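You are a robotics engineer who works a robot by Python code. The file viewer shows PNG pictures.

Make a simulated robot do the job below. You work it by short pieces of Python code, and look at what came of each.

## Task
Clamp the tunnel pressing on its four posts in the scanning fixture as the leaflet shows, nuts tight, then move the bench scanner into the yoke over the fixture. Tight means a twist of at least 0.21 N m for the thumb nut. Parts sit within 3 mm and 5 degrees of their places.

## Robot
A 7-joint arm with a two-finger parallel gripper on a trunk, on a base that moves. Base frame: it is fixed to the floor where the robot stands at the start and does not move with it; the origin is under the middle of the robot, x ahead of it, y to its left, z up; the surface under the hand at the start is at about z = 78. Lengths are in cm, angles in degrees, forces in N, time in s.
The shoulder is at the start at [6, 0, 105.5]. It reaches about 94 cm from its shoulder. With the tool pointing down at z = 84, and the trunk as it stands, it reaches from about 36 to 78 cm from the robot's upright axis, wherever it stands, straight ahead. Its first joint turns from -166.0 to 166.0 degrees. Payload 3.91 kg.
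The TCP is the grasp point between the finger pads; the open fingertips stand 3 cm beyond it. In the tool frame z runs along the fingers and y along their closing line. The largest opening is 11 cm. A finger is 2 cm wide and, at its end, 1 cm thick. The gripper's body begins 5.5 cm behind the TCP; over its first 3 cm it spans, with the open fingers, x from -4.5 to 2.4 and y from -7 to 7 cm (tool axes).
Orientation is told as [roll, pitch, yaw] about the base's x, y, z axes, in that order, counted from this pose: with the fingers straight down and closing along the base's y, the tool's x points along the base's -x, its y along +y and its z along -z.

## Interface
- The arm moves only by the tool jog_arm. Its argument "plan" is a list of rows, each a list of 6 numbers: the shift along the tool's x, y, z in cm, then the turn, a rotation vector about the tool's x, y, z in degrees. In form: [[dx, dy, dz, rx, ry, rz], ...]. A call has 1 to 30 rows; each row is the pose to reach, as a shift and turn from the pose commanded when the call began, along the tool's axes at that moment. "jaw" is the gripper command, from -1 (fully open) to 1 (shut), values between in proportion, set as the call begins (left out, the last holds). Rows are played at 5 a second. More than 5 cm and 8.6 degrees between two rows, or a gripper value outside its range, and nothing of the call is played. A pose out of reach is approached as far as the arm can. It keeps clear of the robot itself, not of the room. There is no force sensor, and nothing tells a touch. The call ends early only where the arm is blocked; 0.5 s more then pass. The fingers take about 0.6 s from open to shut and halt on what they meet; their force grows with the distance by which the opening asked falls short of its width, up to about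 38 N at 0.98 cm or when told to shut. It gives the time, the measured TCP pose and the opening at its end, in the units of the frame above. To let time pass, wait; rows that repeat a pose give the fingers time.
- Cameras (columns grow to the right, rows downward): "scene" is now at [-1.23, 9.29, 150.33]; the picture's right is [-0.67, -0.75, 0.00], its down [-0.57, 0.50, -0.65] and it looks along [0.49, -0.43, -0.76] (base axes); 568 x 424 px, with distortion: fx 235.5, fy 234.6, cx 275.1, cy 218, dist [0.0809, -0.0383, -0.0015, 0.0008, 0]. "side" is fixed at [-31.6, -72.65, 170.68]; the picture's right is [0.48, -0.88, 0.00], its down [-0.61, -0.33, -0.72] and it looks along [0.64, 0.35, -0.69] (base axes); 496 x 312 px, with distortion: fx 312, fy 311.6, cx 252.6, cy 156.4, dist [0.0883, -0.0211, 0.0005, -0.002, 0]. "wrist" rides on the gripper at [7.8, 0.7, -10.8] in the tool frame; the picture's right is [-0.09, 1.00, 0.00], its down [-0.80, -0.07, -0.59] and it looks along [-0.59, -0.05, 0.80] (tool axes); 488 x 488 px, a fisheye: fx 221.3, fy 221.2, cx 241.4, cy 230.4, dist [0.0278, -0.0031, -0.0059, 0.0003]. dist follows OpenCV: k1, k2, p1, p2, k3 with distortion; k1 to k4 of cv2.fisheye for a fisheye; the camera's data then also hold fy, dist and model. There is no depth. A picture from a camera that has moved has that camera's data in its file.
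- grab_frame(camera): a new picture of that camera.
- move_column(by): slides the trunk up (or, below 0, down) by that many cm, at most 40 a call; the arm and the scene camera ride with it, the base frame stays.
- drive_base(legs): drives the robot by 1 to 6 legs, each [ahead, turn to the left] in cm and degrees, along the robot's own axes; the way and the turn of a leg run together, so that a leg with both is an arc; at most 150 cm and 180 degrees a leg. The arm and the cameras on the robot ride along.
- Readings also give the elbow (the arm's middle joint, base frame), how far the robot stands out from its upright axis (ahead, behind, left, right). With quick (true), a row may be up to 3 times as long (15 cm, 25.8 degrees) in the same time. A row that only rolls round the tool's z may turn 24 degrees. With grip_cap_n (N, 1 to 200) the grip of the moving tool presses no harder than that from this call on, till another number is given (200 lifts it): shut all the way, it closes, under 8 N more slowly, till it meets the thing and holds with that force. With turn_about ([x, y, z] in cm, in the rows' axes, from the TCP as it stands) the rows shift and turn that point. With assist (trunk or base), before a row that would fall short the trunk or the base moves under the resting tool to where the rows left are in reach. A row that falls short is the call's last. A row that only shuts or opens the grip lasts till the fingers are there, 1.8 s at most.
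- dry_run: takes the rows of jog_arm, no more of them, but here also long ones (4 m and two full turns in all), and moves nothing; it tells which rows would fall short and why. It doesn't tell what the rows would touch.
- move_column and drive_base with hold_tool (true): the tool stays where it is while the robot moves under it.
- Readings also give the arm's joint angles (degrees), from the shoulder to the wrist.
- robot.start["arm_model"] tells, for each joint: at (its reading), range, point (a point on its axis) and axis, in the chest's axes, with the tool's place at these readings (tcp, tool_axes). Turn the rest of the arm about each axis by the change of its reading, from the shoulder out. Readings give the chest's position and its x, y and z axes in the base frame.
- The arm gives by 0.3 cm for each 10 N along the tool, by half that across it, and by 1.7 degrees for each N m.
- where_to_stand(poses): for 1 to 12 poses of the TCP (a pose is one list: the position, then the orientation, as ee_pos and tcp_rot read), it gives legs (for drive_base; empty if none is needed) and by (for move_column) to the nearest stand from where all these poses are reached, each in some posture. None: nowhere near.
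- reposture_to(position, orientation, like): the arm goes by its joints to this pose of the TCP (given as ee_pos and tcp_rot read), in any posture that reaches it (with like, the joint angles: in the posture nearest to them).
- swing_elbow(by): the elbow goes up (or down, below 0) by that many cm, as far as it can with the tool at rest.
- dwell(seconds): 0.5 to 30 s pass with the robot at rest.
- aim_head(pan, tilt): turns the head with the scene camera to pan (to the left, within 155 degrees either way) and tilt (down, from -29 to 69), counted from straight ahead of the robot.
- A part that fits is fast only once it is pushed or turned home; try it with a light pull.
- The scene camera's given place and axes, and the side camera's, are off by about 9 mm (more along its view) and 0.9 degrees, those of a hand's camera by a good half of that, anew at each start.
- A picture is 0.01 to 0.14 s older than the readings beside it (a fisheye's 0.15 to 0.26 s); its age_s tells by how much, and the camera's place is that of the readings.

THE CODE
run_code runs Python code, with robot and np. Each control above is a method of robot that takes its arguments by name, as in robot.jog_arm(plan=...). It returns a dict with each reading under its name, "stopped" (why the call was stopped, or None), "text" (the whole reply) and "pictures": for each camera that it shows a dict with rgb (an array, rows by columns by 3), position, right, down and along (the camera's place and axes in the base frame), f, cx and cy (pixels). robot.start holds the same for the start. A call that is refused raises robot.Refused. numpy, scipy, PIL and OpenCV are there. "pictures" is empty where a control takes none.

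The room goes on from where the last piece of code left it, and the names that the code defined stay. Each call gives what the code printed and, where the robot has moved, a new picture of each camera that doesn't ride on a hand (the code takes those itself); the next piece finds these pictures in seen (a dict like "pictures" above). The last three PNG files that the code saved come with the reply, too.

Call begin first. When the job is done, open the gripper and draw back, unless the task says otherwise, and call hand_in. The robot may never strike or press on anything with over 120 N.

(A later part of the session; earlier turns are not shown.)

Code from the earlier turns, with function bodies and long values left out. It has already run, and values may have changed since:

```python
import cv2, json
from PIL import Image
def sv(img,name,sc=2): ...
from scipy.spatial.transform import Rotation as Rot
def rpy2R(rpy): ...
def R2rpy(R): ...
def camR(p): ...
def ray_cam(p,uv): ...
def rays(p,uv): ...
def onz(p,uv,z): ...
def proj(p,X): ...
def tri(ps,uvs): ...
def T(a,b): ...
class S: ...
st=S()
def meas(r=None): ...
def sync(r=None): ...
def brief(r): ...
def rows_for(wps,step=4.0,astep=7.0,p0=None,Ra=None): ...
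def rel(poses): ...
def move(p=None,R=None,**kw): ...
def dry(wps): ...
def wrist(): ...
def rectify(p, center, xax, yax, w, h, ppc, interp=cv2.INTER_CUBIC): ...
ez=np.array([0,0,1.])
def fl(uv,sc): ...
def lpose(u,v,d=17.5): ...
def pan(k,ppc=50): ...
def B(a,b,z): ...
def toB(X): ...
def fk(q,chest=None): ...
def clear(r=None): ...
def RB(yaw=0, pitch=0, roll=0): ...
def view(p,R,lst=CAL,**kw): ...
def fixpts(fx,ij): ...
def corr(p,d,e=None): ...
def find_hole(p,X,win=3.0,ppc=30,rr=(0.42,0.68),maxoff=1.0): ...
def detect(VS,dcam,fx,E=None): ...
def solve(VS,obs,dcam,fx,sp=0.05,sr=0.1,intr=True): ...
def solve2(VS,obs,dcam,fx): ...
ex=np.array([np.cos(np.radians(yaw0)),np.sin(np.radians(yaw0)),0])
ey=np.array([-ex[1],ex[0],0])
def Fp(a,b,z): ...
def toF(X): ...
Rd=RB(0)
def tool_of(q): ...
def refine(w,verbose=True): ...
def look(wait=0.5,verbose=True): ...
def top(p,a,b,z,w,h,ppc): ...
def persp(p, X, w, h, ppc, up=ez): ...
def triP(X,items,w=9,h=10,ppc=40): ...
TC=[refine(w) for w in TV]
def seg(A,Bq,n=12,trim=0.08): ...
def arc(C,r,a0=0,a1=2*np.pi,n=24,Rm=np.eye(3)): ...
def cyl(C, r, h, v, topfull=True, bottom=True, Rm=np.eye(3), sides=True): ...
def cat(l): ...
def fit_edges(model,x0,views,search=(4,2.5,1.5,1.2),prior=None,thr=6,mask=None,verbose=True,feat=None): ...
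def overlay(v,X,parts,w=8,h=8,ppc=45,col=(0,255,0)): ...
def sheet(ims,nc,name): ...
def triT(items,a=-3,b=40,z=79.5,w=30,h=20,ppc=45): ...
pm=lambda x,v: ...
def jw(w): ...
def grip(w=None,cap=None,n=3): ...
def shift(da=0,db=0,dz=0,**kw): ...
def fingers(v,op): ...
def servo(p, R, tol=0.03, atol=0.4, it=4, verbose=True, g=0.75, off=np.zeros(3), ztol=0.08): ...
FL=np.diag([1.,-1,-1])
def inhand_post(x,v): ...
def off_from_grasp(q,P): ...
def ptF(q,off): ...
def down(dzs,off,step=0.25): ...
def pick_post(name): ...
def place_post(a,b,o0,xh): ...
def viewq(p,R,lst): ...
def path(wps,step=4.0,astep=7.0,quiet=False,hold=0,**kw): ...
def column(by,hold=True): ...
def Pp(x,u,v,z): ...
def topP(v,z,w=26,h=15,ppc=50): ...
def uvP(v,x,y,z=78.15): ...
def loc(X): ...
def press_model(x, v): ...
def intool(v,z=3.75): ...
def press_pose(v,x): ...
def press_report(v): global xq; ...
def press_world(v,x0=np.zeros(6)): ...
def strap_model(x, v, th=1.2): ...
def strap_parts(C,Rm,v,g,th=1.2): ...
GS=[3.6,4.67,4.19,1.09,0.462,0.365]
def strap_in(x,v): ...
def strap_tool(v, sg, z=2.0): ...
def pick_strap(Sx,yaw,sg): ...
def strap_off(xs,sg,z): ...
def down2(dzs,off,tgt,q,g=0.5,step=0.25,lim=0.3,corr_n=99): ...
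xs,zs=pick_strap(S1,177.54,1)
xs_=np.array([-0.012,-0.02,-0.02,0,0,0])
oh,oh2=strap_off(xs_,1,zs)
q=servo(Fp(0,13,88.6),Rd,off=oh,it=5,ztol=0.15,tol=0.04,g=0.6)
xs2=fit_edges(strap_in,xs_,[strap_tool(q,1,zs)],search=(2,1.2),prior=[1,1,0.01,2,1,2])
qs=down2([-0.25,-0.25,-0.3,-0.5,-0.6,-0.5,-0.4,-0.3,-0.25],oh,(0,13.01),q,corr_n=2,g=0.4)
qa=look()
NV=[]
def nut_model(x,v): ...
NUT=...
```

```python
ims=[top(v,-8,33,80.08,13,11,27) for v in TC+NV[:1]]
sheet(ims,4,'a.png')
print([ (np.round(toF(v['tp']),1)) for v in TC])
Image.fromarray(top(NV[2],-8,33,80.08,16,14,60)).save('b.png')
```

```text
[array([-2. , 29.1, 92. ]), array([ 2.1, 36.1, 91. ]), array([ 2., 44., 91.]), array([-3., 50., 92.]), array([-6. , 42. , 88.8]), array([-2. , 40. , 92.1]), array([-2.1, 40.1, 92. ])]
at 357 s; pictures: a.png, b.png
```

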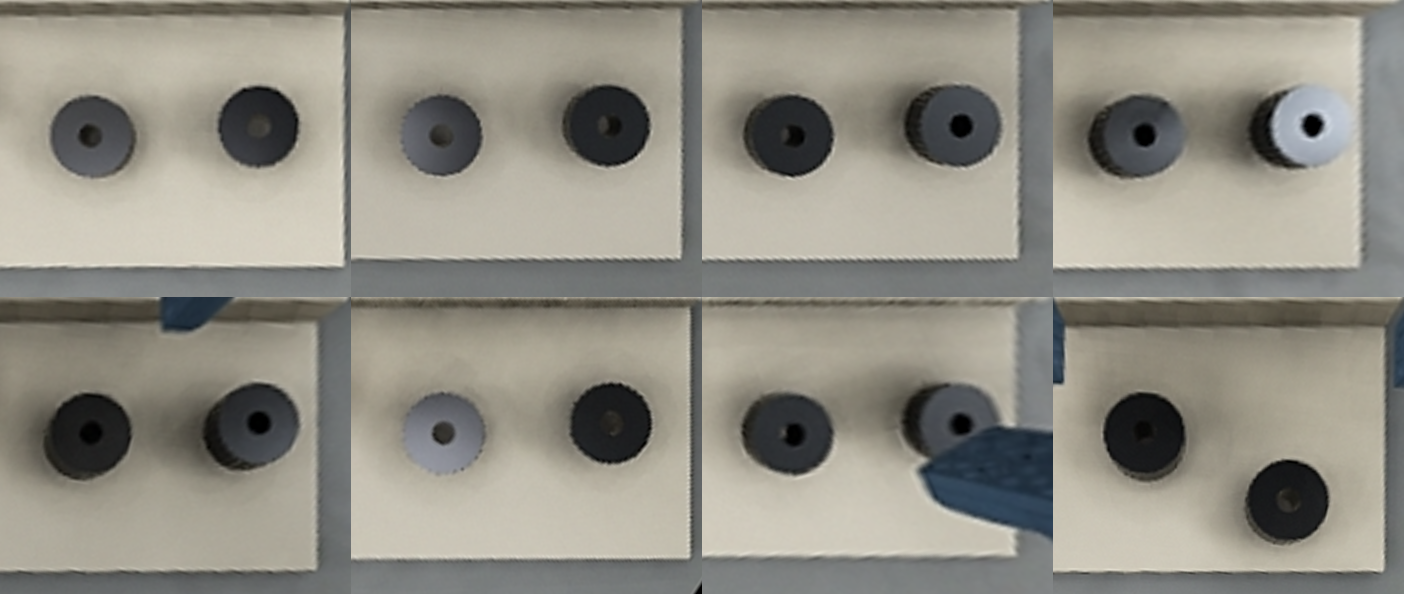

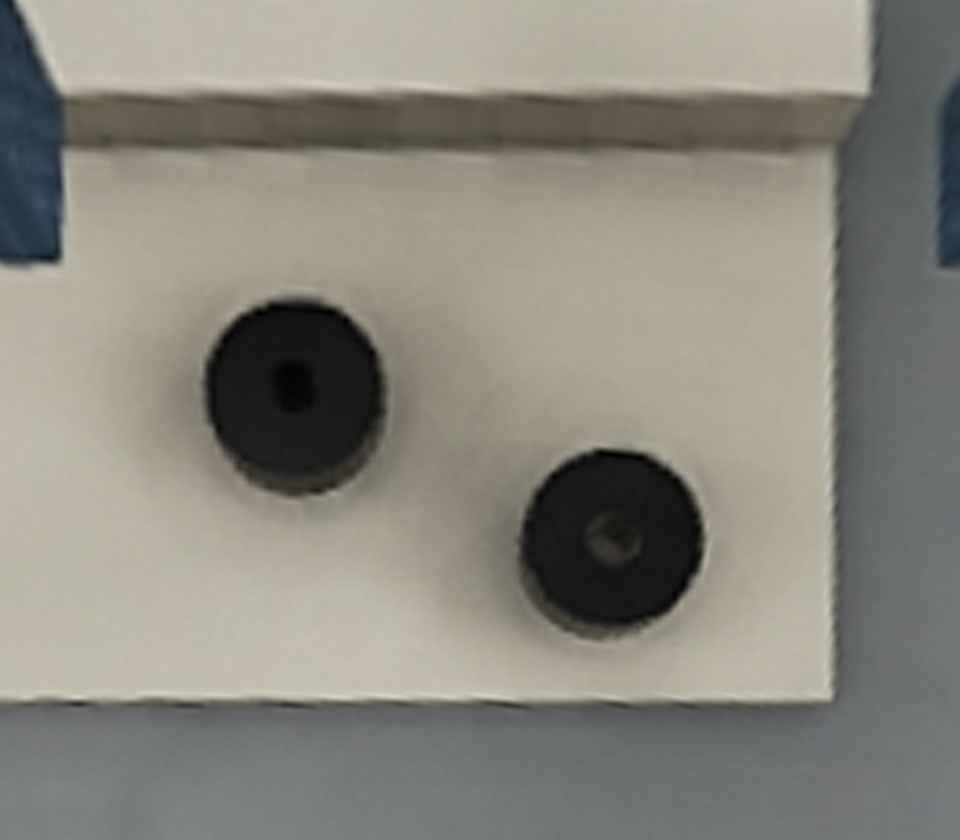

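```python
NUT=[fit_edges(nut_model,[a,b,80.09,1.505,0.93,0.416],NV,search=(3,2,1.5,1.2),prior=[1,1,0.05,.02,.05,.02]) for a,b in[(-9.95,30.8),(-7.5,36.16)]]
def nut_in(x,v):
    Rm=v['tR']@Rot.from_euler('y',x[3],degrees=True).as_matrix()@FL
    C=v['tp']+v['tR']@np.array(x[:3]); l=cyl(C,1.505,0.93,v,Rm=Rm,sides=False,topfull=False)
    return l+[arc(C,0.416,n=12,Rm=Rm)]
def pick_nut(N):
    offg=np.array([0,0.07,0])
    move(Fp(N[0],N[1]-0.07,86),Rd,jaw=jw(4.6))
    q=look()
    N=fit_edges(nut_model,N,[q],search=(3,2,1.2),prior=[1,1,0.01,.01,.01,.01])
    move(st.p+Fp(N[0],N[1]-0.07,82.0)-q['tp'],step=1.2)
    q=servo(Fp(N[0],N[1],81.95),Rd,off=offg,it=4,tol=0.035,ztol=0.08,g=0.6)
    N2=fit_edges(nut_model,N,[q],search=(2,1.2),prior=[1,1,0.01,.01,.01,.01])
    grip(None,cap=30,n=4); s1=look()
    shift(dz=1,step=0.5,quiet=True); shift(dz=3,step=1.5); s2=look()
    o0=off_from_grasp(s1,Fp(N2[0],N2[1],80.09)); print('off',o0)
    for v in(s1,s2): xn=fit_edges(nut_in,np.r_[o0,0],[v],search=(2,1.5,1.2),prior=[0.3,0.3,0.01,1])
    sheet([overlay(v,v['tp']+v['tR'][:,2]*2.3,nut_in(xn,v),7,7,90) for v in (s1,s2)],2,'a.png')
    return o0,xn
o0,xn=pick_nut(NUT[0])
```

```text
fit [-9.995 30.8   80.068  1.507  0.92   0.423] n 212 mad 0.19
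fit [-7.499 36.155 80.083  1.504  0.952  0.403] n 217 mad 0.30
t 358.0 pos [42.14, 3.59, 86.12] rot [-0.1, -0.3, -19.9] open 7.2 q [42.1, -5.0, 44.8, 108.0, 3.4, 75.3, 21.6] stop None
holes 11 rms 0.10 tool [-9.835 30.831 86.031] err vs cmd [0.16  0.101 0.031] [-0.118 -0.398 -0.061]
fit [-9.976 30.765 80.068  1.502  0.92   0.448] n 78 mad 0.17
t 360.1 pos [41.99, 3.64, 82.03] rot [0.0, -0.3, -19.9] open 4.61 q [41.2, -3.7, 45.0, 113.5, 2.5, 68.9, 22.6] stop None
 servo n 8 miss [ 0.129 -0.052 -0.209] [0.101 0.318 0.015]
 servo n 8 miss [ 0.015  0.    -0.094] [0.076 0.302 0.031]
 servo n 8 miss [0.034 0.112 0.049] [0.139 0.301 0.049]
 servo n 8 miss [-0.062  0.011  0.017] [0.102 0.262 0.001]
 servo n 7 miss [ 0.003 -0.009 -0.016] [0.202 0.225 0.036]
fit [-9.997 30.788 80.067  1.496  0.921  0.446] n 71 mad 0.16
t 365.9 pos [42.03, 3.58, 81.95] rot [0.0, -0.3, -19.9] open 2.89 q [41.1, -3.4, 45.0, 113.6, 2.3, 68.6, 22.9] stop None
holes 6 rms 0.05 tool [-9.985 30.723 81.964] err vs cmd [0.081 0.087 0.137] [-0.233 -0.237 -0.021]
t 367.9 pos [42.1, 3.56, 85.96] rot [-0.1, -0.3, -19.9] open 2.89 q [41.0, -5.2, 43.6, 108.4, 3.5, 75.1, 21.4] stop None
holes 9 rms 0.08 tool [-9.999 30.636 85.934] err vs cmd [0.068 0.    0.107] [-0.214 -0.314  0.014]
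off [0.019 0.072 1.873]
fit [0.039 0.064 1.877 0.515] n 43 mad 0.19
fit [0.039 0.061 1.878 0.44 ] n 42 mad 0.19
at 368 s; pictures: scene, side, a.png
```

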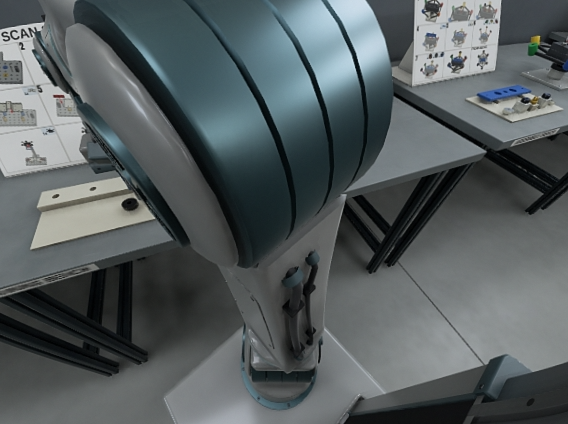

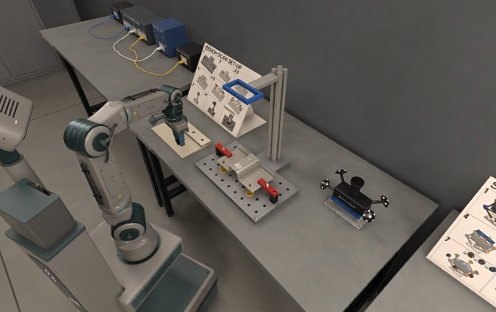

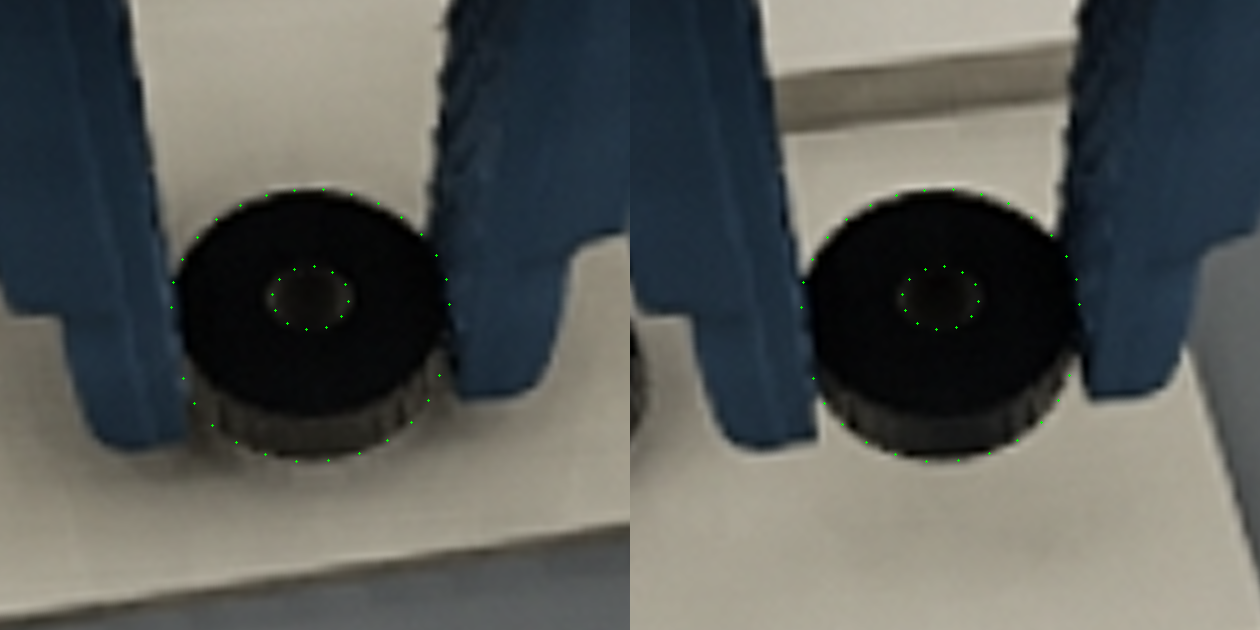

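```python
on=np.array([0.03,0.065,1.875])   # top centre of the nut in the tool
path([(Fp(-9,28,91.2),Rd),(Fp(-8,-13,91.2),Rd),(Fp(0,-13,91.2),RB(30)),(Fp(0,-13,91.2),RB(120))]); print(clear())
q=servo(Fp(0,-13,88.9),RB(120),off=on,it=5,ztol=0.15,tol=0.035,g=0.6)
xn=fit_edges(nut_in,xn,[q],search=(2,1.2),prior=[0.3,0.3,0.01,1])
print(st.last['text'])
Image.fromarray(overlay(q,Fp(0,-13,87),nut_in(xn,q)+cyl(Fp(0,-13,86.95),0.4,1.6,q),14,14,70)).save('a.png')
```

```text
t 375.5 pos [36.57, -40.96, 91.4] rot [0.0, 0.2, 100.0] open 2.89 q [73.0, 21.0, 29.0, 70.8, -10.1, 90.5, -145.6] stop None
[19.7  7.5  8.8]
 servo n 14 miss [ 0.071 -0.017 -0.582] [0.212 0.122 0.222]
 servo n 13 miss [ 0.057 -0.    -0.232] [0.144 0.109 0.231]
 servo n 12 miss [-0.017 -0.069 -0.067] [0.074 0.015 0.215]
 servo n 13 miss [ 0.034  0.017 -0.028] [0.122 0.116 0.255]
 servo n 13 miss [ 0.035  0.017 -0.029] [0.112 0.12  0.259]
 servo n 12 miss [-0.078  0.064 -0.006] [0.126 0.066 0.241]
fit [0.024 0.064 1.881 0.533] n 44 mad 0.18
clock: 380.9
ee_pos: [36.69, -41.1, 90.79]
tcp_rot: [-0.1, 0.1, 99.8]
opening: 2.89
joint angles: [73.0, 21.2, 28.9, 71.5, -10.1, 89.6, -145.5]
elbow: [12.71, -15.75, 107.66]
trunk travel left (down, up): [-18.0, 43.0]
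robot x, y, heading: [-0.12, 0.12, 0.0]
stands out: [42.6, 25.0, 25.8, 51.2]
chest position: [-0.07, 0.0, 73.41]
chest axes: [[1.0, 0.0, 0.0], [0.0, 1.0, 0.0001], [0.0, -0.0001, 1.0]]
head pan, tilt: [-41.7, 49.3]
at 381 s; pictures: scene, side, a.png
```

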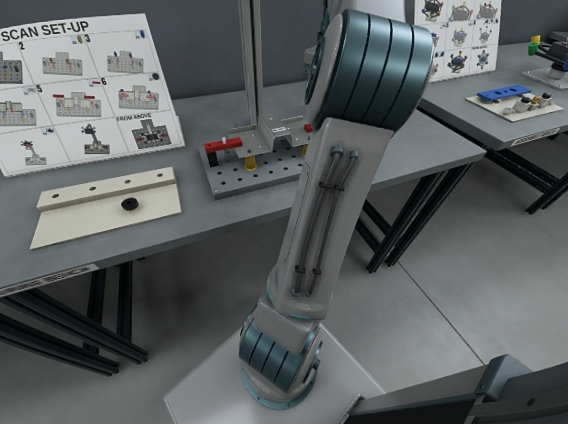

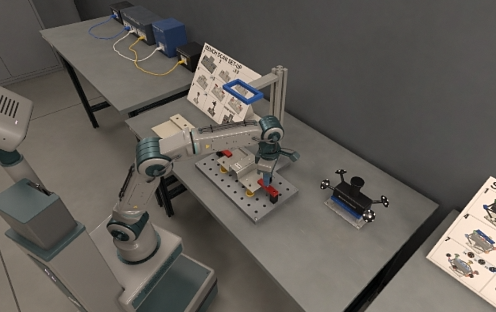

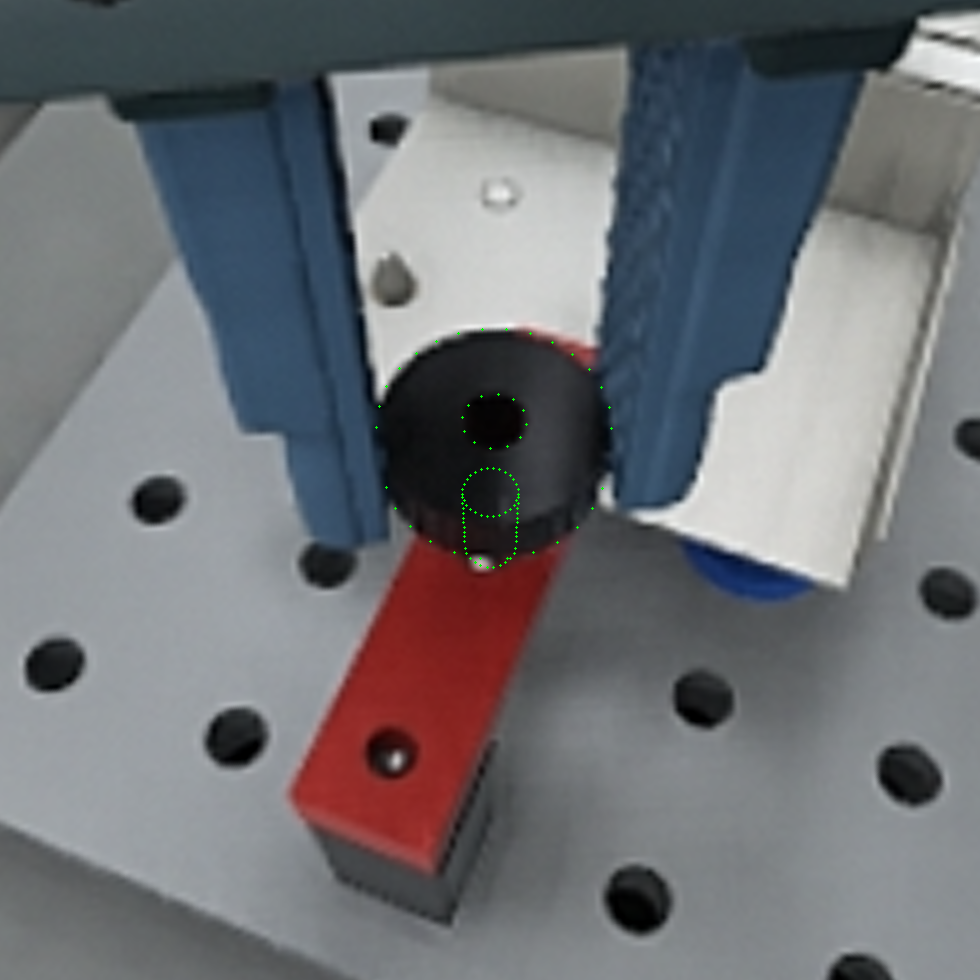

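```python
qs=down2([-0.15,-0.15,-0.15,-0.15,-0.15,-0.15,-0.15,-0.15,-0.15,-0.15],on,(0,-13.01),q,corr_n=3,g=0.45,lim=0.15)
sheet([persp(v,Fp(0,-13,87),7,7,40)[0] for v in qs],5,'a.png')
```

```text
n 12 pt [ -0.006 -13.034  88.795] err [-0.038  0.034  0.183] ang [-0.11  -0.029 -0.215] open 2.89 None
n 12 pt [  0.019 -12.979  88.557] err [-0.018  0.08   0.095] ang [-0.124 -0.117 -0.26 ] open 2.89 None
n 12 pt [  0.045 -12.99   88.436] err [0.019 0.082 0.124] ang [-0.119 -0.025 -0.219] open 2.89 None
n 12 pt [  0.034 -12.989  88.297] err [0.005 0.084 0.135] ang [-0.138 -0.131 -0.228] open 2.89 None
n 12 pt [  0.048 -12.995  88.173] err [0.02  0.078 0.161] ang [-0.137 -0.095 -0.242] open 2.89 None
n 12 pt [ -0.012 -12.97   88.016] err [-0.038  0.102  0.154] ang [-0.116 -0.042 -0.228] open 2.89 None
n 12 pt [ -0.012 -12.976  87.882] err [-0.039  0.096  0.17 ] ang [-0.125 -0.069 -0.222] open 2.89 None
n 12 pt [ -0.006 -12.978  87.753] err [-0.034  0.095  0.191] ang [-0.144 -0.092 -0.218] open 2.89 None
n 12 pt [  0.    -12.978  87.6  ] err [-0.028  0.096  0.188] ang [-0.171 -0.109 -0.234] open 2.89 None
n 12 pt [  0.01  -13.003  87.437] err [-0.016  0.071  0.175] ang [-0.16  -0.034 -0.251] open 2.89 None
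at 391 s; pictures: scene, side, a.png
```

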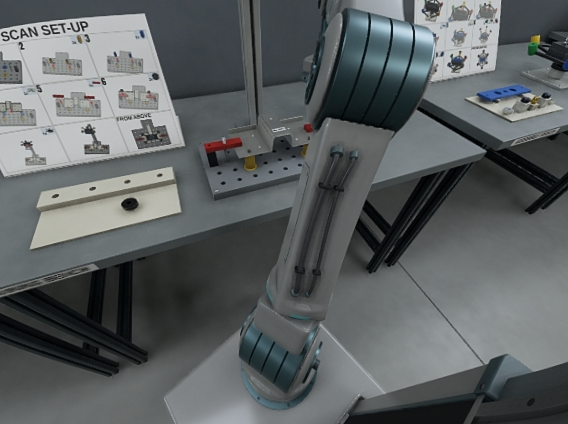

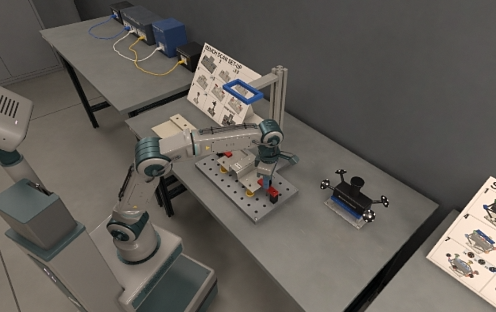

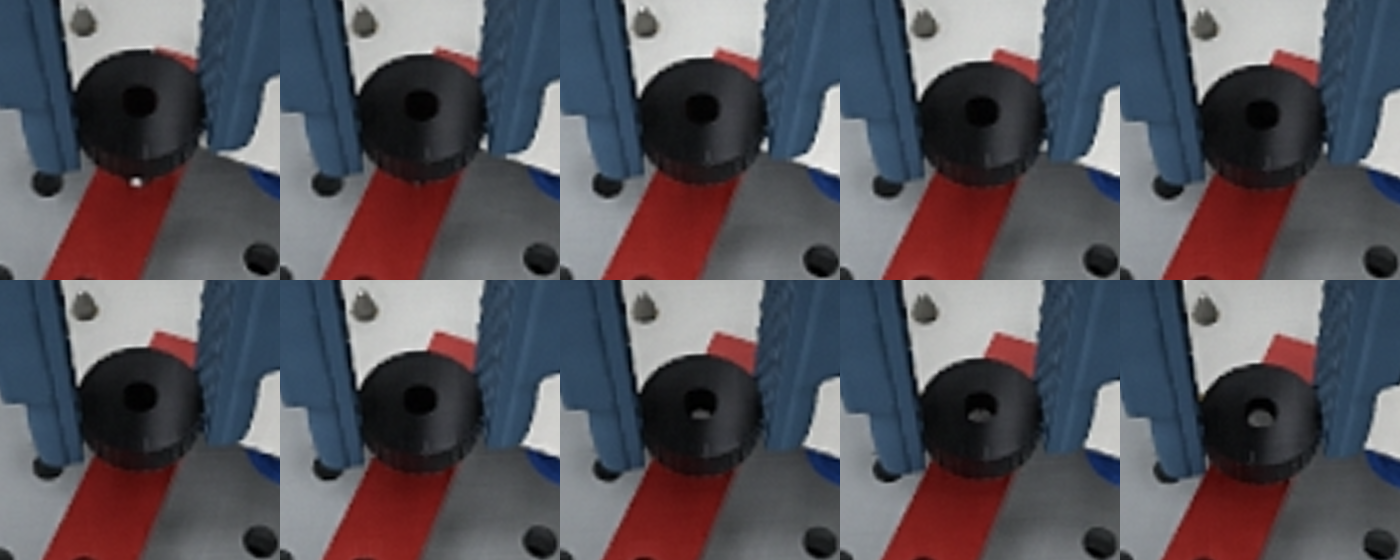

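```python
qs=down2([-0.12]*7,on,(0,-13.01),qs[-1],corr_n=0,lim=0.16)
sheet([persp(v,Fp(0,-13,87),7,7,40)[0] for v in qs],5,'a.png')
```

```text
n 12 pt [  0.007 -13.003  87.437] err [-0.021  0.073  0.295] ang [-0.214 -0.081 -0.235] open 2.89 None
n 12 pt [  0.014 -13.007  87.436] err [-0.012  0.069  0.414] ang [-0.244 -0.055 -0.196] open 2.89 None
resists
at 393 s; pictures: scene, side, a.png
```

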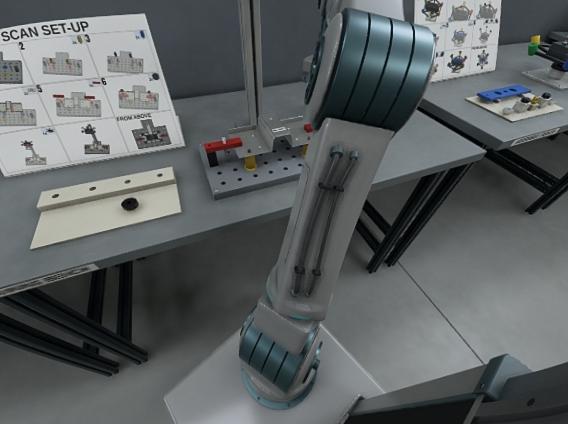

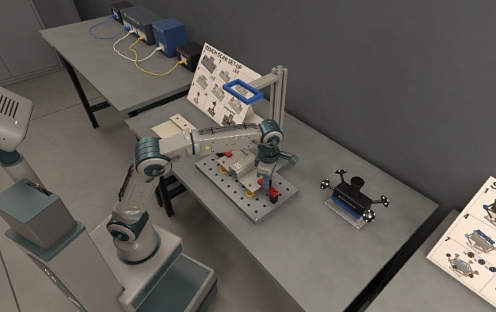

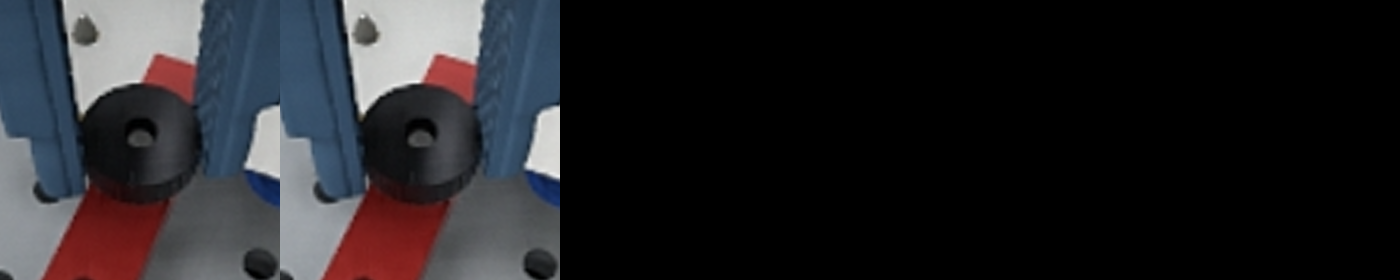

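```python
def yawF(R): 
    x=-(R[:,0]); return np.degrees(np.arctan2(x@ey,x@ex))
def turn(deg,dz=0,off=None,astep=7.5,**kw):
    off=on if off is None else off
    n=max(1,int(np.ceil(abs(deg)/astep))); C=st.p+st.R@off; wps=[]
    for i in range(1,n+1):
        Rn=Rot.from_euler('z',deg*i/n,degrees=True).as_matrix()@st.R
        wps.append((C+ez*dz*i/n-Rn@off,Rn))
    return path(wps,astep=8.2,quiet=True,**kw)
LOG=[]
def nut_state(tag=''):
    q=look(verbose=False); lag=toB(np.degrees(Rot.from_matrix(q['tR']@st.R.T).as_rotvec()))
    print(tag,'n',q['n'],'yaw %.1f'%yawF(q['tR']),'pt',ptF(q,on),'err',toB(q['tp']-st.p),'lag',lag,'open',st.last['opening'],'j',st.last['joint angles'][2],st.last['joint angles'][6],clear()[1])
    LOG.append(q); return q,lag[2]
shift(dz=0.06,quiet=True)
qs=[]
for i in range(5):
    r=turn(-60,-0.02); q,lag=nut_state(); qs.append(q)
    if r['stopped'] or lag>1.0: break
sheet([persp(v,v['tp']+v['tR'][:,2]*2.3,7,7,40)[0] for v in qs],5,'a.png')
```

```text
n 11 yaw 60.0 pt [ -0.014 -12.993  87.397] err [-0.048  0.082  0.335] lag [-0.223 -0.277  0.04 ] open 2.88 j 20.6 -88.0 8.7
 n 10 yaw 0.1 pt [  0.003 -13.005  87.378] err [-0.038  0.065  0.336] lag [-0.062 -0.483  0.107] open 2.84 j 9.9 -31.0 8.7
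 n 7 yaw -59.8 pt [  0.002 -12.995  87.364] err [-0.038  0.081  0.342] lag [-0.231 -0.441  0.181] open 2.83 j -0.4 26.5 8.5
 n 6 yaw -120.0 pt [  0.002 -13.003  87.355] err [-0.028  0.072  0.352] lag [-0.199 -0.159 -0.044] open 2.83 j -7.9 84.8 8.4
 n 11 yaw -179.9 pt [ -0.019 -12.997  87.312] err [-0.056  0.079  0.329] lag [-0.246 -0.362  0.062] open 2.83 j -18.3 142.0 8.3
at 405 s; pictures: scene, side, a.png
```

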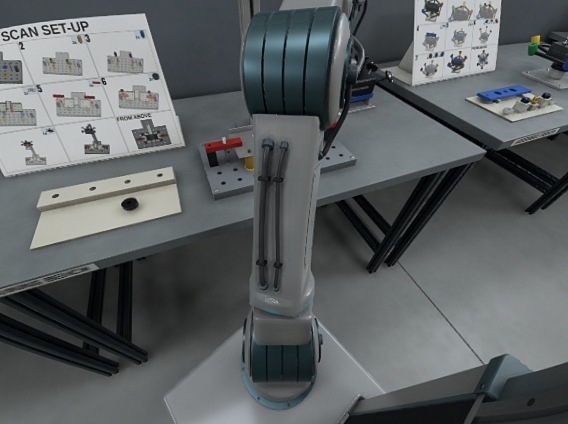

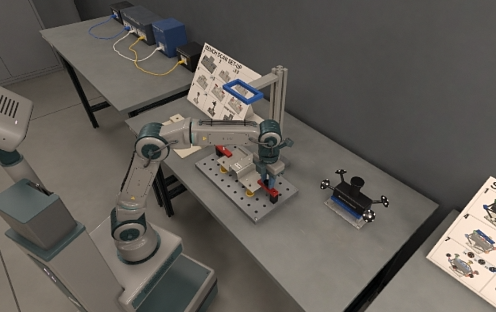

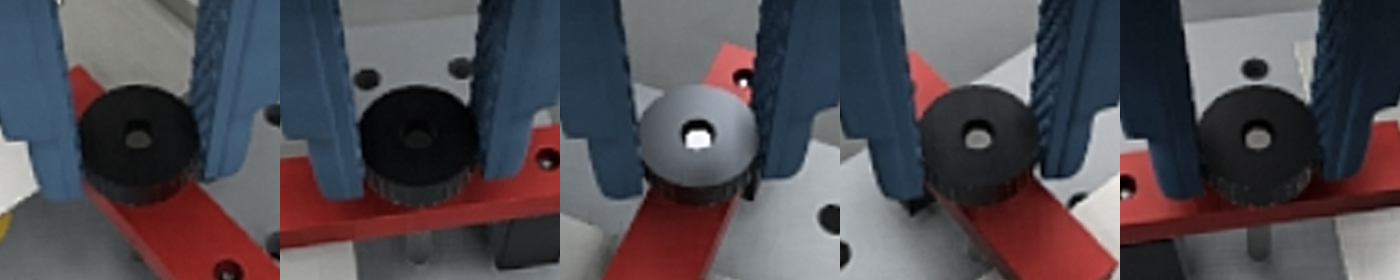

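```python
shift(dz=0.35,quiet=True); q,lag=nut_state('pull')
held=ptF(q,on)[2]<87.36
shift(dz=-0.2,quiet=True); q,lag=nut_state('neutral')
def rewind(deg=300,cap=30):
    grip(4.4,n=3)
    r=turn(deg,0.0); 
    if r['stopped']: raise RuntimeError
    q,_=nut_state('open')
    grip(None,cap=cap,n=4); return nut_state('regrip')[0]
if held:
    q=rewind(); qs=[q]
    for i in range(3):
        r=turn(-100,-0.035); q,lag=nut_state(); qs.append(q)
        if r['stopped'] or lag>0.8: break
    sheet([persp(v,v['tp']+v['tR'][:,2]*2.3,7,7,50)[0] for v in qs],4,'a.png')
```

```text
pull n 11 yaw -179.9 pt [ -0.017 -12.998  87.312] err [-0.051  0.077 -0.02 ] lag [-0.201 -0.277  0.075] open 2.83 j -18.3 141.9 8.2
neutral n 11 yaw -179.9 pt [ -0.019 -12.999  87.31 ] err [-0.058  0.079  0.178] lag [-0.279 -0.439  0.109] open 2.83 j -18.3 141.9 8.2
t 408.2 pos [36.61, -40.91, 89.21] rot [0.1, 0.0, 160.3] open 4.43 q [40.2, 19.8, -18.4, 74.6, 6.0, 86.6, 141.9] stop None
open n 12 yaw 119.8 pt [ -0.003 -12.976  87.252] err [-0.028  0.094  0.12 ] lag [-0.061  0.007 -0.206] open 4.43 j 30.7 -144.9 9.1
t 418.9 pos [36.59, -40.87, 89.11] rot [0.1, 0.0, 99.9] open 2.84 q [74.5, 21.2, 30.7, 74.7, -10.7, 87.0, -144.9] stop None
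regrip n 12 yaw 119.8 pt [ -0.01  -12.982  87.252] err [-0.033  0.089  0.12 ] lag [-0.088  0.061 -0.182] open 2.84 j 30.7 -144.9 9.1
 n 12 yaw 20.1 pt [  0.015 -12.998  87.221] err [-0.009  0.07   0.124] lag [0.039 0.052 0.108] open 2.84 j 12.4 -50.3 8.8
 n 5 yaw -79.8 pt [  0.01  -13.001  87.199] err [-0.025  0.062  0.137] lag [ 0.176 -0.318  0.233] open 2.84 j -2.0 45.8 8.7
 n 11 yaw 179.6 pt [ -0.012 -13.     87.165] err [-0.05   0.075  0.138] lag [-0.196 -0.408 -0.369] open 2.84 j -16.4 142.9 8.4
at 431 s; pictures: scene, side, a.png
```

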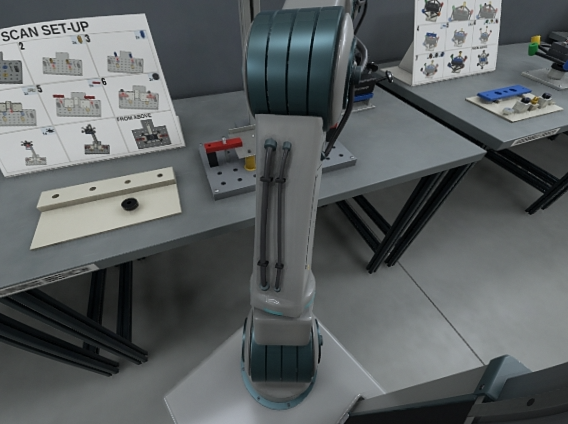

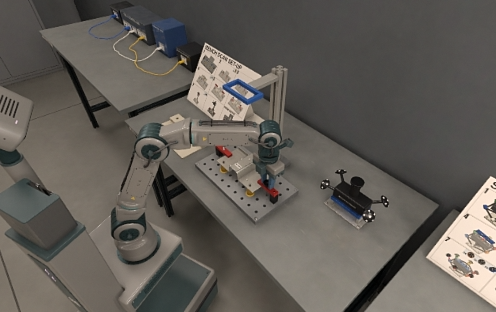

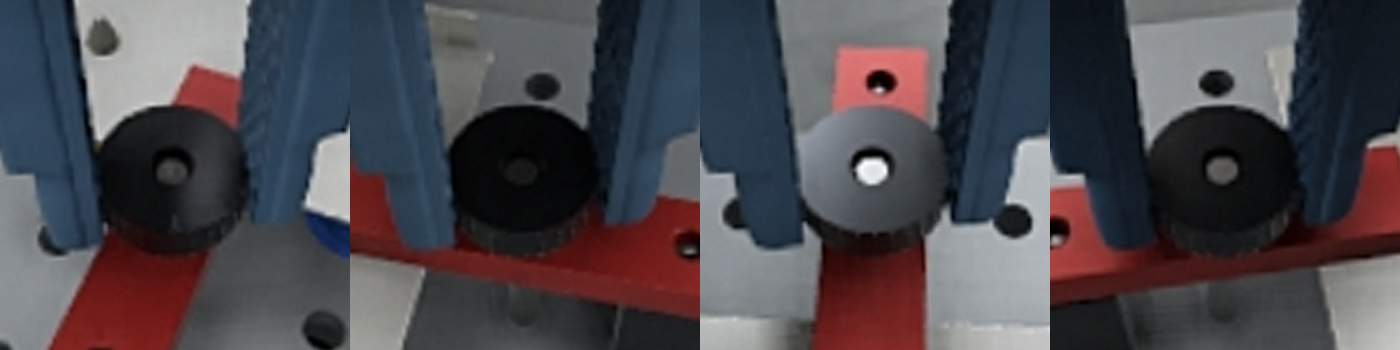

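```python
def stroke(step=60,cap=20,total=300,lim=0.65):
    q=rewind(int(round((120-yawF(st.R))%360)) ,cap); qs=[q]; done=False
    for i in range(int(total/step)):
        r=turn(-step,-0.125*step/360); q,lag=nut_state(); qs.append(q)
        if r['stopped'] or lag>lim: done=True; break
    return qs,done
for k in range(2):
    qs,done=stroke(100)
    if done: break
sheet([persp(v,v['tp']+v['tR'][:,2]*2.3,7,7,50)[0] for v in qs],4,'a.png')
```

```text
t 432.3 pos [36.72, -40.87, 89.21] rot [0.2, 0.1, 159.9] open 4.43 q [41.4, 19.4, -16.4, 75.0, 5.3, 86.1, 142.8] stop None
open n 12 yaw 120.0 pt [  0.021 -12.962  87.186] err [-0.003  0.108  0.159] lag [-0.053  0.027  0.022] open 4.43 j 29.1 -145.5 9.1
t 443.3 pos [36.75, -40.93, 88.98] rot [0.0, 0.0, 100.1] open 2.85 q [73.5, 21.0, 29.1, 74.9, -10.0, 86.6, -145.6] stop None
regrip n 12 yaw 120.1 pt [  0.009 -12.991  87.18 ] err [-0.013  0.079  0.153] lag [-0.05   0.092  0.051] open 2.85 j 29.1 -145.6 9.1
 n 12 yaw 19.6 pt [ -0.003 -13.008  87.135] err [-0.027  0.057  0.143] lag [ 0.108  0.043 -0.361] open 2.85 j 13.6 -49.5 8.8
 n 5 yaw -80.3 pt [  0.01  -12.991  87.108] err [-0.017  0.082  0.15 ] lag [-0.14 -0.05 -0.28] open 2.85 j -3.7 46.1 8.6
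 n 11 yaw 179.9 pt [ -0.004 -13.     87.087] err [-0.035  0.075  0.164] lag [-0.181 -0.165 -0.132] open 2.85 j -17.6 142.4 8.5
t 455.6 pos [36.59, -40.85, 89.14] rot [0.2, 0.0, 159.9] open 4.36 q [40.7, 19.5, -17.6, 75.2, 5.7, 86.0, 142.4] stop None
open n 12 yaw 120.0 pt [  0.013 -12.917  87.08 ] err [-0.013  0.151  0.157] lag [ 0.01  -0.012  0.007] open 4.36 j 28.6 -145.6 9.1
t 466.5 pos [36.7, -40.97, 89.04] rot [0.0, 0.0, 100.0] open 2.85 q [73.2, 20.8, 28.6, 75.0, -9.8, 86.6, -145.7] stop None
regrip n 12 yaw 120.0 pt [ -0.02  -12.954  87.072] err [-0.044  0.114  0.149] lag [ 0.023  0.015 -0.041] open 2.85 j 28.6 -145.7 9.1
 n 12 yaw 19.8 pt [  0.046 -12.985  87.035] err [0.016 0.087 0.147] lag [-0.115 -0.145 -0.184] open 2.85 j 12.5 -50.0 8.8
 n 5 yaw -80.0 pt [  0.021 -13.04   87.021] err [-0.004  0.035  0.167] lag [-0.191  0.003 -0.004] open 2.85 j -1.9 46.3 8.6
 n 11 yaw 179.9 pt [ -0.033 -13.004  86.975] err [-0.059  0.066  0.156] lag [-0.057 -0.034 -0.144] open 2.85 j -16.4 142.6 8.5
at 478 s; pictures: scene, side, a.png
```

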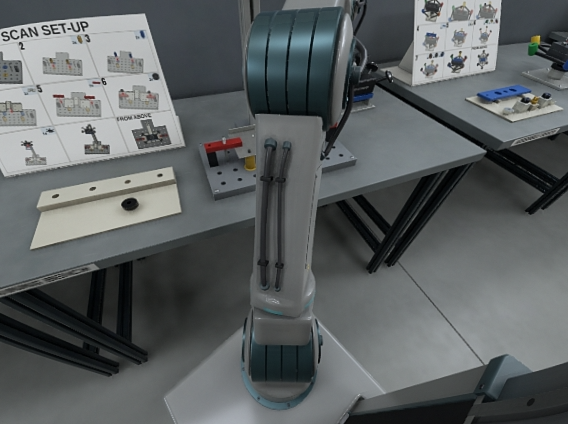

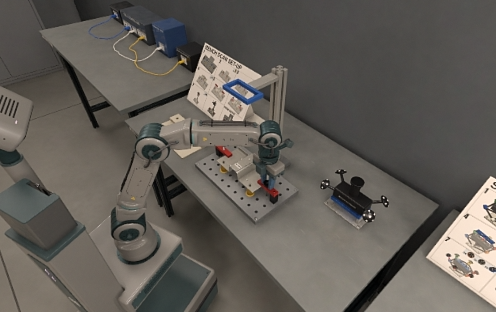

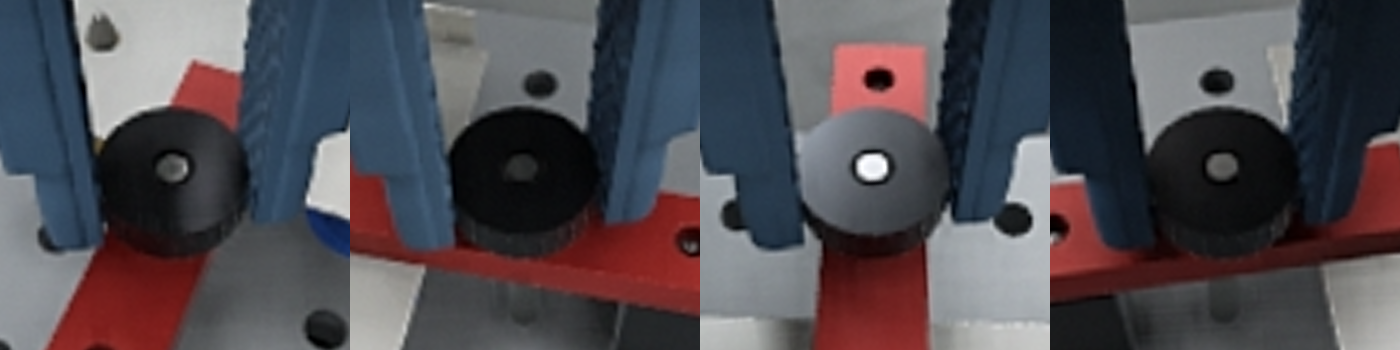

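```python
for k in range(2):
    qs,done=stroke(30)
    if done: break
print(done)
sheet([persp(v,v['tp']+v['tR'][:,2]*2.3,7,7,50)[0] for v in qs[-8:]],4,'a.png')
```

```text
t 480.0 pos [36.76, -41.0, 88.95] rot [0.1, 0.0, 160.0] open 4.35 q [41.5, 19.6, -16.4, 75.2, 5.4, 85.9, 142.6] stop None
open n 12 yaw 119.8 pt [  0.046 -12.926  87.026] err [0.027 0.144 0.207] lag [-0.048  0.184 -0.152] open 4.35 j 29.0 -145.2 9.1
t 491.1 pos [36.73, -40.97, 88.93] rot [0.0, 0.3, 99.9] open 2.85 q [73.5, 20.7, 29.0, 75.4, -10.1, 86.1, -145.4] stop None
regrip n 12 yaw 119.8 pt [ -0.017 -12.966  87.021] err [-0.044  0.112  0.202] lag [-0.305 -0.081 -0.182] open 2.85 j 29.0 -145.3 9.1
 n 12 yaw 89.9 pt [ -0.    -12.961  87.011] err [-0.028  0.108  0.202] lag [-0.019 -0.09  -0.15 ] open 2.85 j 23.4 -117.1 9.0
 n 11 yaw 59.9 pt [  0.014 -12.958  87.007] err [-0.016  0.114  0.21 ] lag [-0.097 -0.137 -0.053] open 2.85 j 20.8 -87.8 9.1
 n 11 yaw 29.7 pt [  0.023 -12.991  86.994] err [-0.005  0.08   0.206] lag [-0.103 -0.073 -0.328] open 2.85 j 15.3 -59.0 9.0
 n 10 yaw -0.0 pt [  0.031 -12.999  86.984] err [0.004 0.067 0.207] lag [ 0.072 -0.057 -0.011] open 2.85 j 10.1 -30.8 8.9
 n 6 yaw -29.9 pt [  0.032 -13.006  86.956] err [0.006 0.061 0.189] lag [ 0.044 -0.028  0.101] open 2.85 j 4.9 -2.2 8.9
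 n 7 yaw -60.1 pt [  0.022 -13.017  86.956] err [-0.006  0.05   0.2  ] lag [ 0.037 -0.094 -0.148] open 2.85 j -0.3 26.7 8.7
 n 9 yaw -90.2 pt [  0.008 -13.04   86.943] err [-0.022  0.026  0.197] lag [ 0.084 -0.119 -0.208] open 2.85 j -2.5 56.2 8.6
 n 6 yaw -119.9 pt [ -0.009 -13.022  86.976] err [-0.039  0.048  0.24 ] lag [-0.036 -0.138  0.068] open 2.85 j -7.6 84.7 8.6
 n 8 yaw -149.8 pt [ -0.032 -13.005  86.956] err [-0.069  0.068  0.23 ] lag [-0.133 -0.36   0.231] open 2.85 j -12.8 113.2 8.6
 n 11 yaw -179.7 pt [ -0.051 -12.999  86.936] err [-0.085  0.074  0.221] lag [-0.143 -0.261  0.339] open 2.85 j -18.0 141.7 8.5
t 508.9 pos [36.68, -40.99, 88.92] rot [0.2, 0.1, 159.9] open 4.35 q [40.3, 19.6, -18.1, 75.6, 6.0, 85.5, 142.2] stop None
open n 12 yaw 119.9 pt [ -0.038 -12.959  86.908] err [-0.066  0.101  0.193] lag [ 0.254 -0.109 -0.052] open 4.35 j 30.8 -145.1 9.2
t 519.8 pos [36.7, -40.96, 88.79] rot [0.1, 0.0, 100.2] open 2.86 q [74.6, 21.1, 30.7, 75.3, -10.7, 86.4, -145.0] stop None
regrip n 12 yaw 120.0 pt [ -0.047 -12.918  86.903] err [-0.072  0.153  0.189] lag [-0.091  0.025 -0.009] open 2.86 j 30.7 -145.0 9.2
 n 12 yaw 90.3 pt [  0.008 -12.92   86.885] err [-0.013  0.147  0.181] lag [0.055 0.138 0.32 ] open 2.84 j 25.0 -116.8 9.1
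 n 10 yaw 59.9 pt [  0.021 -12.981  86.878] err [0.001 0.089 0.184] lag [-0.051  0.177 -0.057] open 2.86 j 19.5 -88.1 9.0
 n 11 yaw 29.7 pt [ -0.065 -13.042  86.855] err [-0.099  0.029  0.172] lag [-0.078 -0.24  -0.264] open 2.84 j 14.1 -59.6 9.0
 n 10 yaw -0.1 pt [  0.001 -13.004  86.869] err [-0.027  0.06   0.196] lag [ 0.161 -0.113 -0.08 ] open 2.86 j 8.9 -31.1 8.9
 n 6 yaw -30.1 pt [  0.036 -12.998  86.864] err [0.006 0.067 0.202] lag [ 0.08  -0.123 -0.101] open 2.9 j 3.7 -2.4 8.8
 n 6 yaw -60.0 pt [  0.01  -12.995  86.87 ] err [-0.029  0.067  0.217] lag [ 0.196 -0.414  0.024] open 2.87 j 1.2 26.8 8.8
 n 8 yaw -90.0 pt [ -0.007 -13.045  86.86 ] err [-0.047  0.023  0.218] lag [ 0.03  -0.464 -0.004] open 2.9 j -3.9 55.5 8.7
 n 5 yaw -120.1 pt [ -0.058 -13.081  86.871] err [-0.09  -0.014  0.239] lag [ 0.063 -0.223 -0.094] open 2.88 j -9.1 84.3 8.7
 n 8 yaw -150.0 pt [ -0.054 -13.043  86.861] err [-0.082  0.03   0.24 ] lag [-0.137 -0.093 -0.032] open 2.89 j -14.4 113.1 8.6
 n 11 yaw 179.8 pt [ -0.035 -13.003  86.842] err [-0.071  0.069  0.231] lag [-0.108 -0.323 -0.235] open 2.92 j -16.8 142.6 8.6
False
at 537 s; pictures: scene, side, a.png
```

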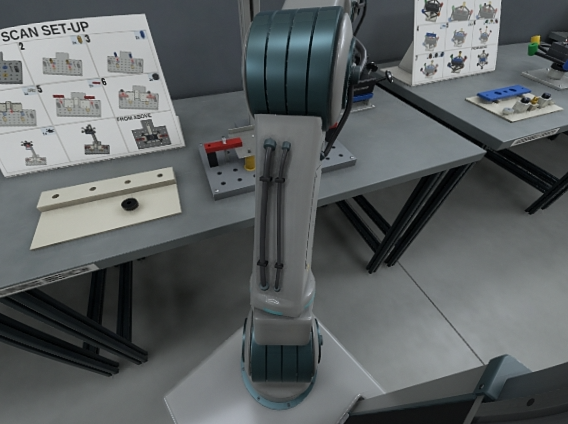

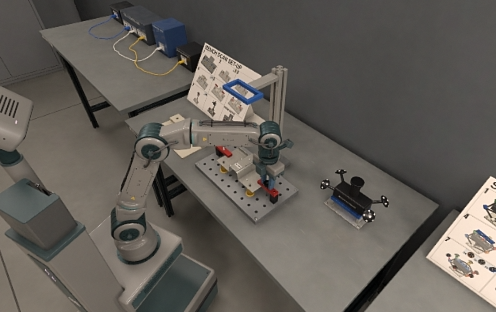

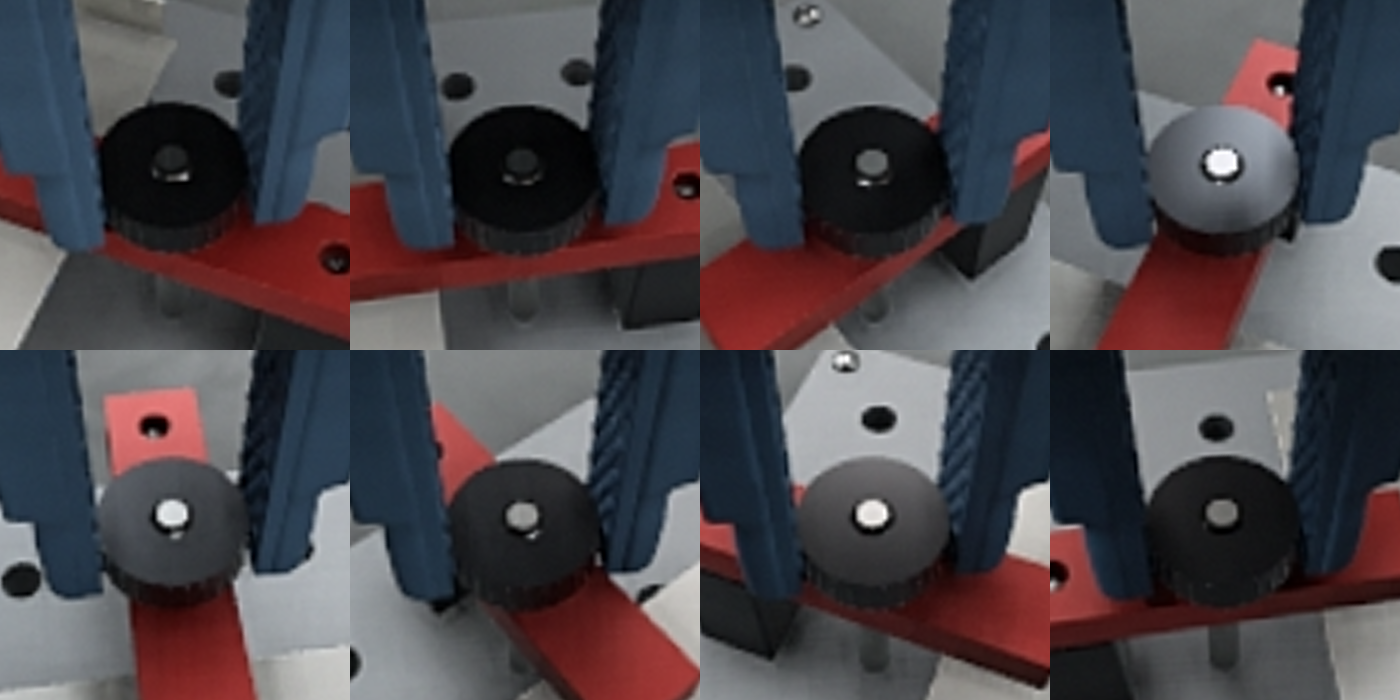

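```python
def unwrap(v,a,b,ztop,c0,span=130,ppd=8,r=1.49):
    th=np.radians(c0+np.arange(-span/2,span/2,1/ppd)); zz=ztop-np.linspace(-0.1,1.1,60)
    X=np.array([Fp(a,b,0)+r*(np.cos(th)[:,None]*ex+np.sin(th)[:,None]*ey)+ez*z for z in zz])
    m=proj(v,X.reshape(-1,3)).astype(np.float32).reshape(len(zz),len(th),2)
    im=cv2.remap(v['rgb'],m[...,0],m[...,1],cv2.INTER_CUBIC).astype(float)
    return np.clip(im*3,0,255).astype(np.uint8)
q=rewind(210,200); qs=[q]
for i in range(10):
    r=turn(-2,0); q,lag=nut_state(); qs.append(q)
    if lag>1.2: break
Image.fromarray(np.vstack([unwrap(v,0,-13,86.88,195) for v in qs])).save('a.png')
```

```text
t 537.5 pos [36.59, -40.88, 88.72] rot [0.1, 0.3, 160.0] open 4.4 q [41.2, 19.3, -16.8, 76.0, 5.6, 85.2, 142.6] stop None
open n 12 yaw 29.8 pt [  0.02  -13.043  86.748] err [-0.008  0.022  0.138] lag [ 0.084 -0.071 -0.191] open 4.4 j 13.8 -59.6 9.0
t 545.2 pos [36.71, -40.96, 88.58] rot [0.0, -0.1, 9.9] open 2.88 q [63.1, 19.5, 13.8, 75.3, -4.5, 85.7, -59.6] stop None
regrip n 11 yaw 29.8 pt [ -0.001 -13.008  86.734] err [-0.026  0.055  0.124] lag [ 0.174  0.008 -0.249] open 2.88 j 13.8 -59.6 9.0
 n 11 yaw 28.2 pt [  0.012 -13.     86.771] err [-0.021  0.061  0.161] lag [ 0.25  -0.252  0.165] open 2.87 j 13.5 -58.2 9.0
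 n 12 yaw 26.2 pt [  0.032 -12.988  86.779] err [0.004 0.07  0.168] lag [ 0.322 -0.098  0.243] open 2.84 j 13.2 -56.3 9.0
 n 12 yaw 23.9 pt [ -0.004 -13.008  86.789] err [-0.03   0.057  0.178] lag [ 0.089 -0.02  -0.116] open 2.8 j 12.7 -54.0 9.0
 n 12 yaw 22.1 pt [  0.012 -12.998  86.774] err [-0.014  0.067  0.163] lag [ 0.09  -0.002  0.131] open 2.81 j 12.4 -52.3 9.0
 n 12 yaw 20.4 pt [  0.007 -13.     86.775] err [-0.019  0.065  0.165] lag [ 0.109 -0.054  0.421] open 2.81 j 12.1 -50.6 9.0
 n 12 yaw 18.1 pt [  0.003 -13.     86.789] err [-0.023  0.067  0.178] lag [ 0.046 -0.012  0.081] open 2.81 j 11.7 -48.4 9.0
 n 12 yaw 16.4 pt [  0.012 -13.004  86.792] err [-0.01   0.063  0.181] lag [0.065 0.097 0.374] open 2.81 j 11.4 -46.7 9.0
 n 12 yaw 14.5 pt [  0.01  -12.999  86.787] err [-0.009  0.067  0.177] lag [0.072 0.155 0.459] open 2.81 j 11.0 -44.8 9.0
 n 11 yaw 12.2 pt [  0.008 -13.005  86.774] err [-0.022  0.06   0.164] lag [ 0.122 -0.155  0.161] open 2.81 j 10.7 -42.8 8.9
 n 11 yaw 10.4 pt [  0.003 -13.     86.779] err [-0.028  0.066  0.169] lag [ 0.091 -0.193  0.432] open 2.81 j 10.4 -41.1 9.0
at 555 s; pictures: scene, side, a.png
```

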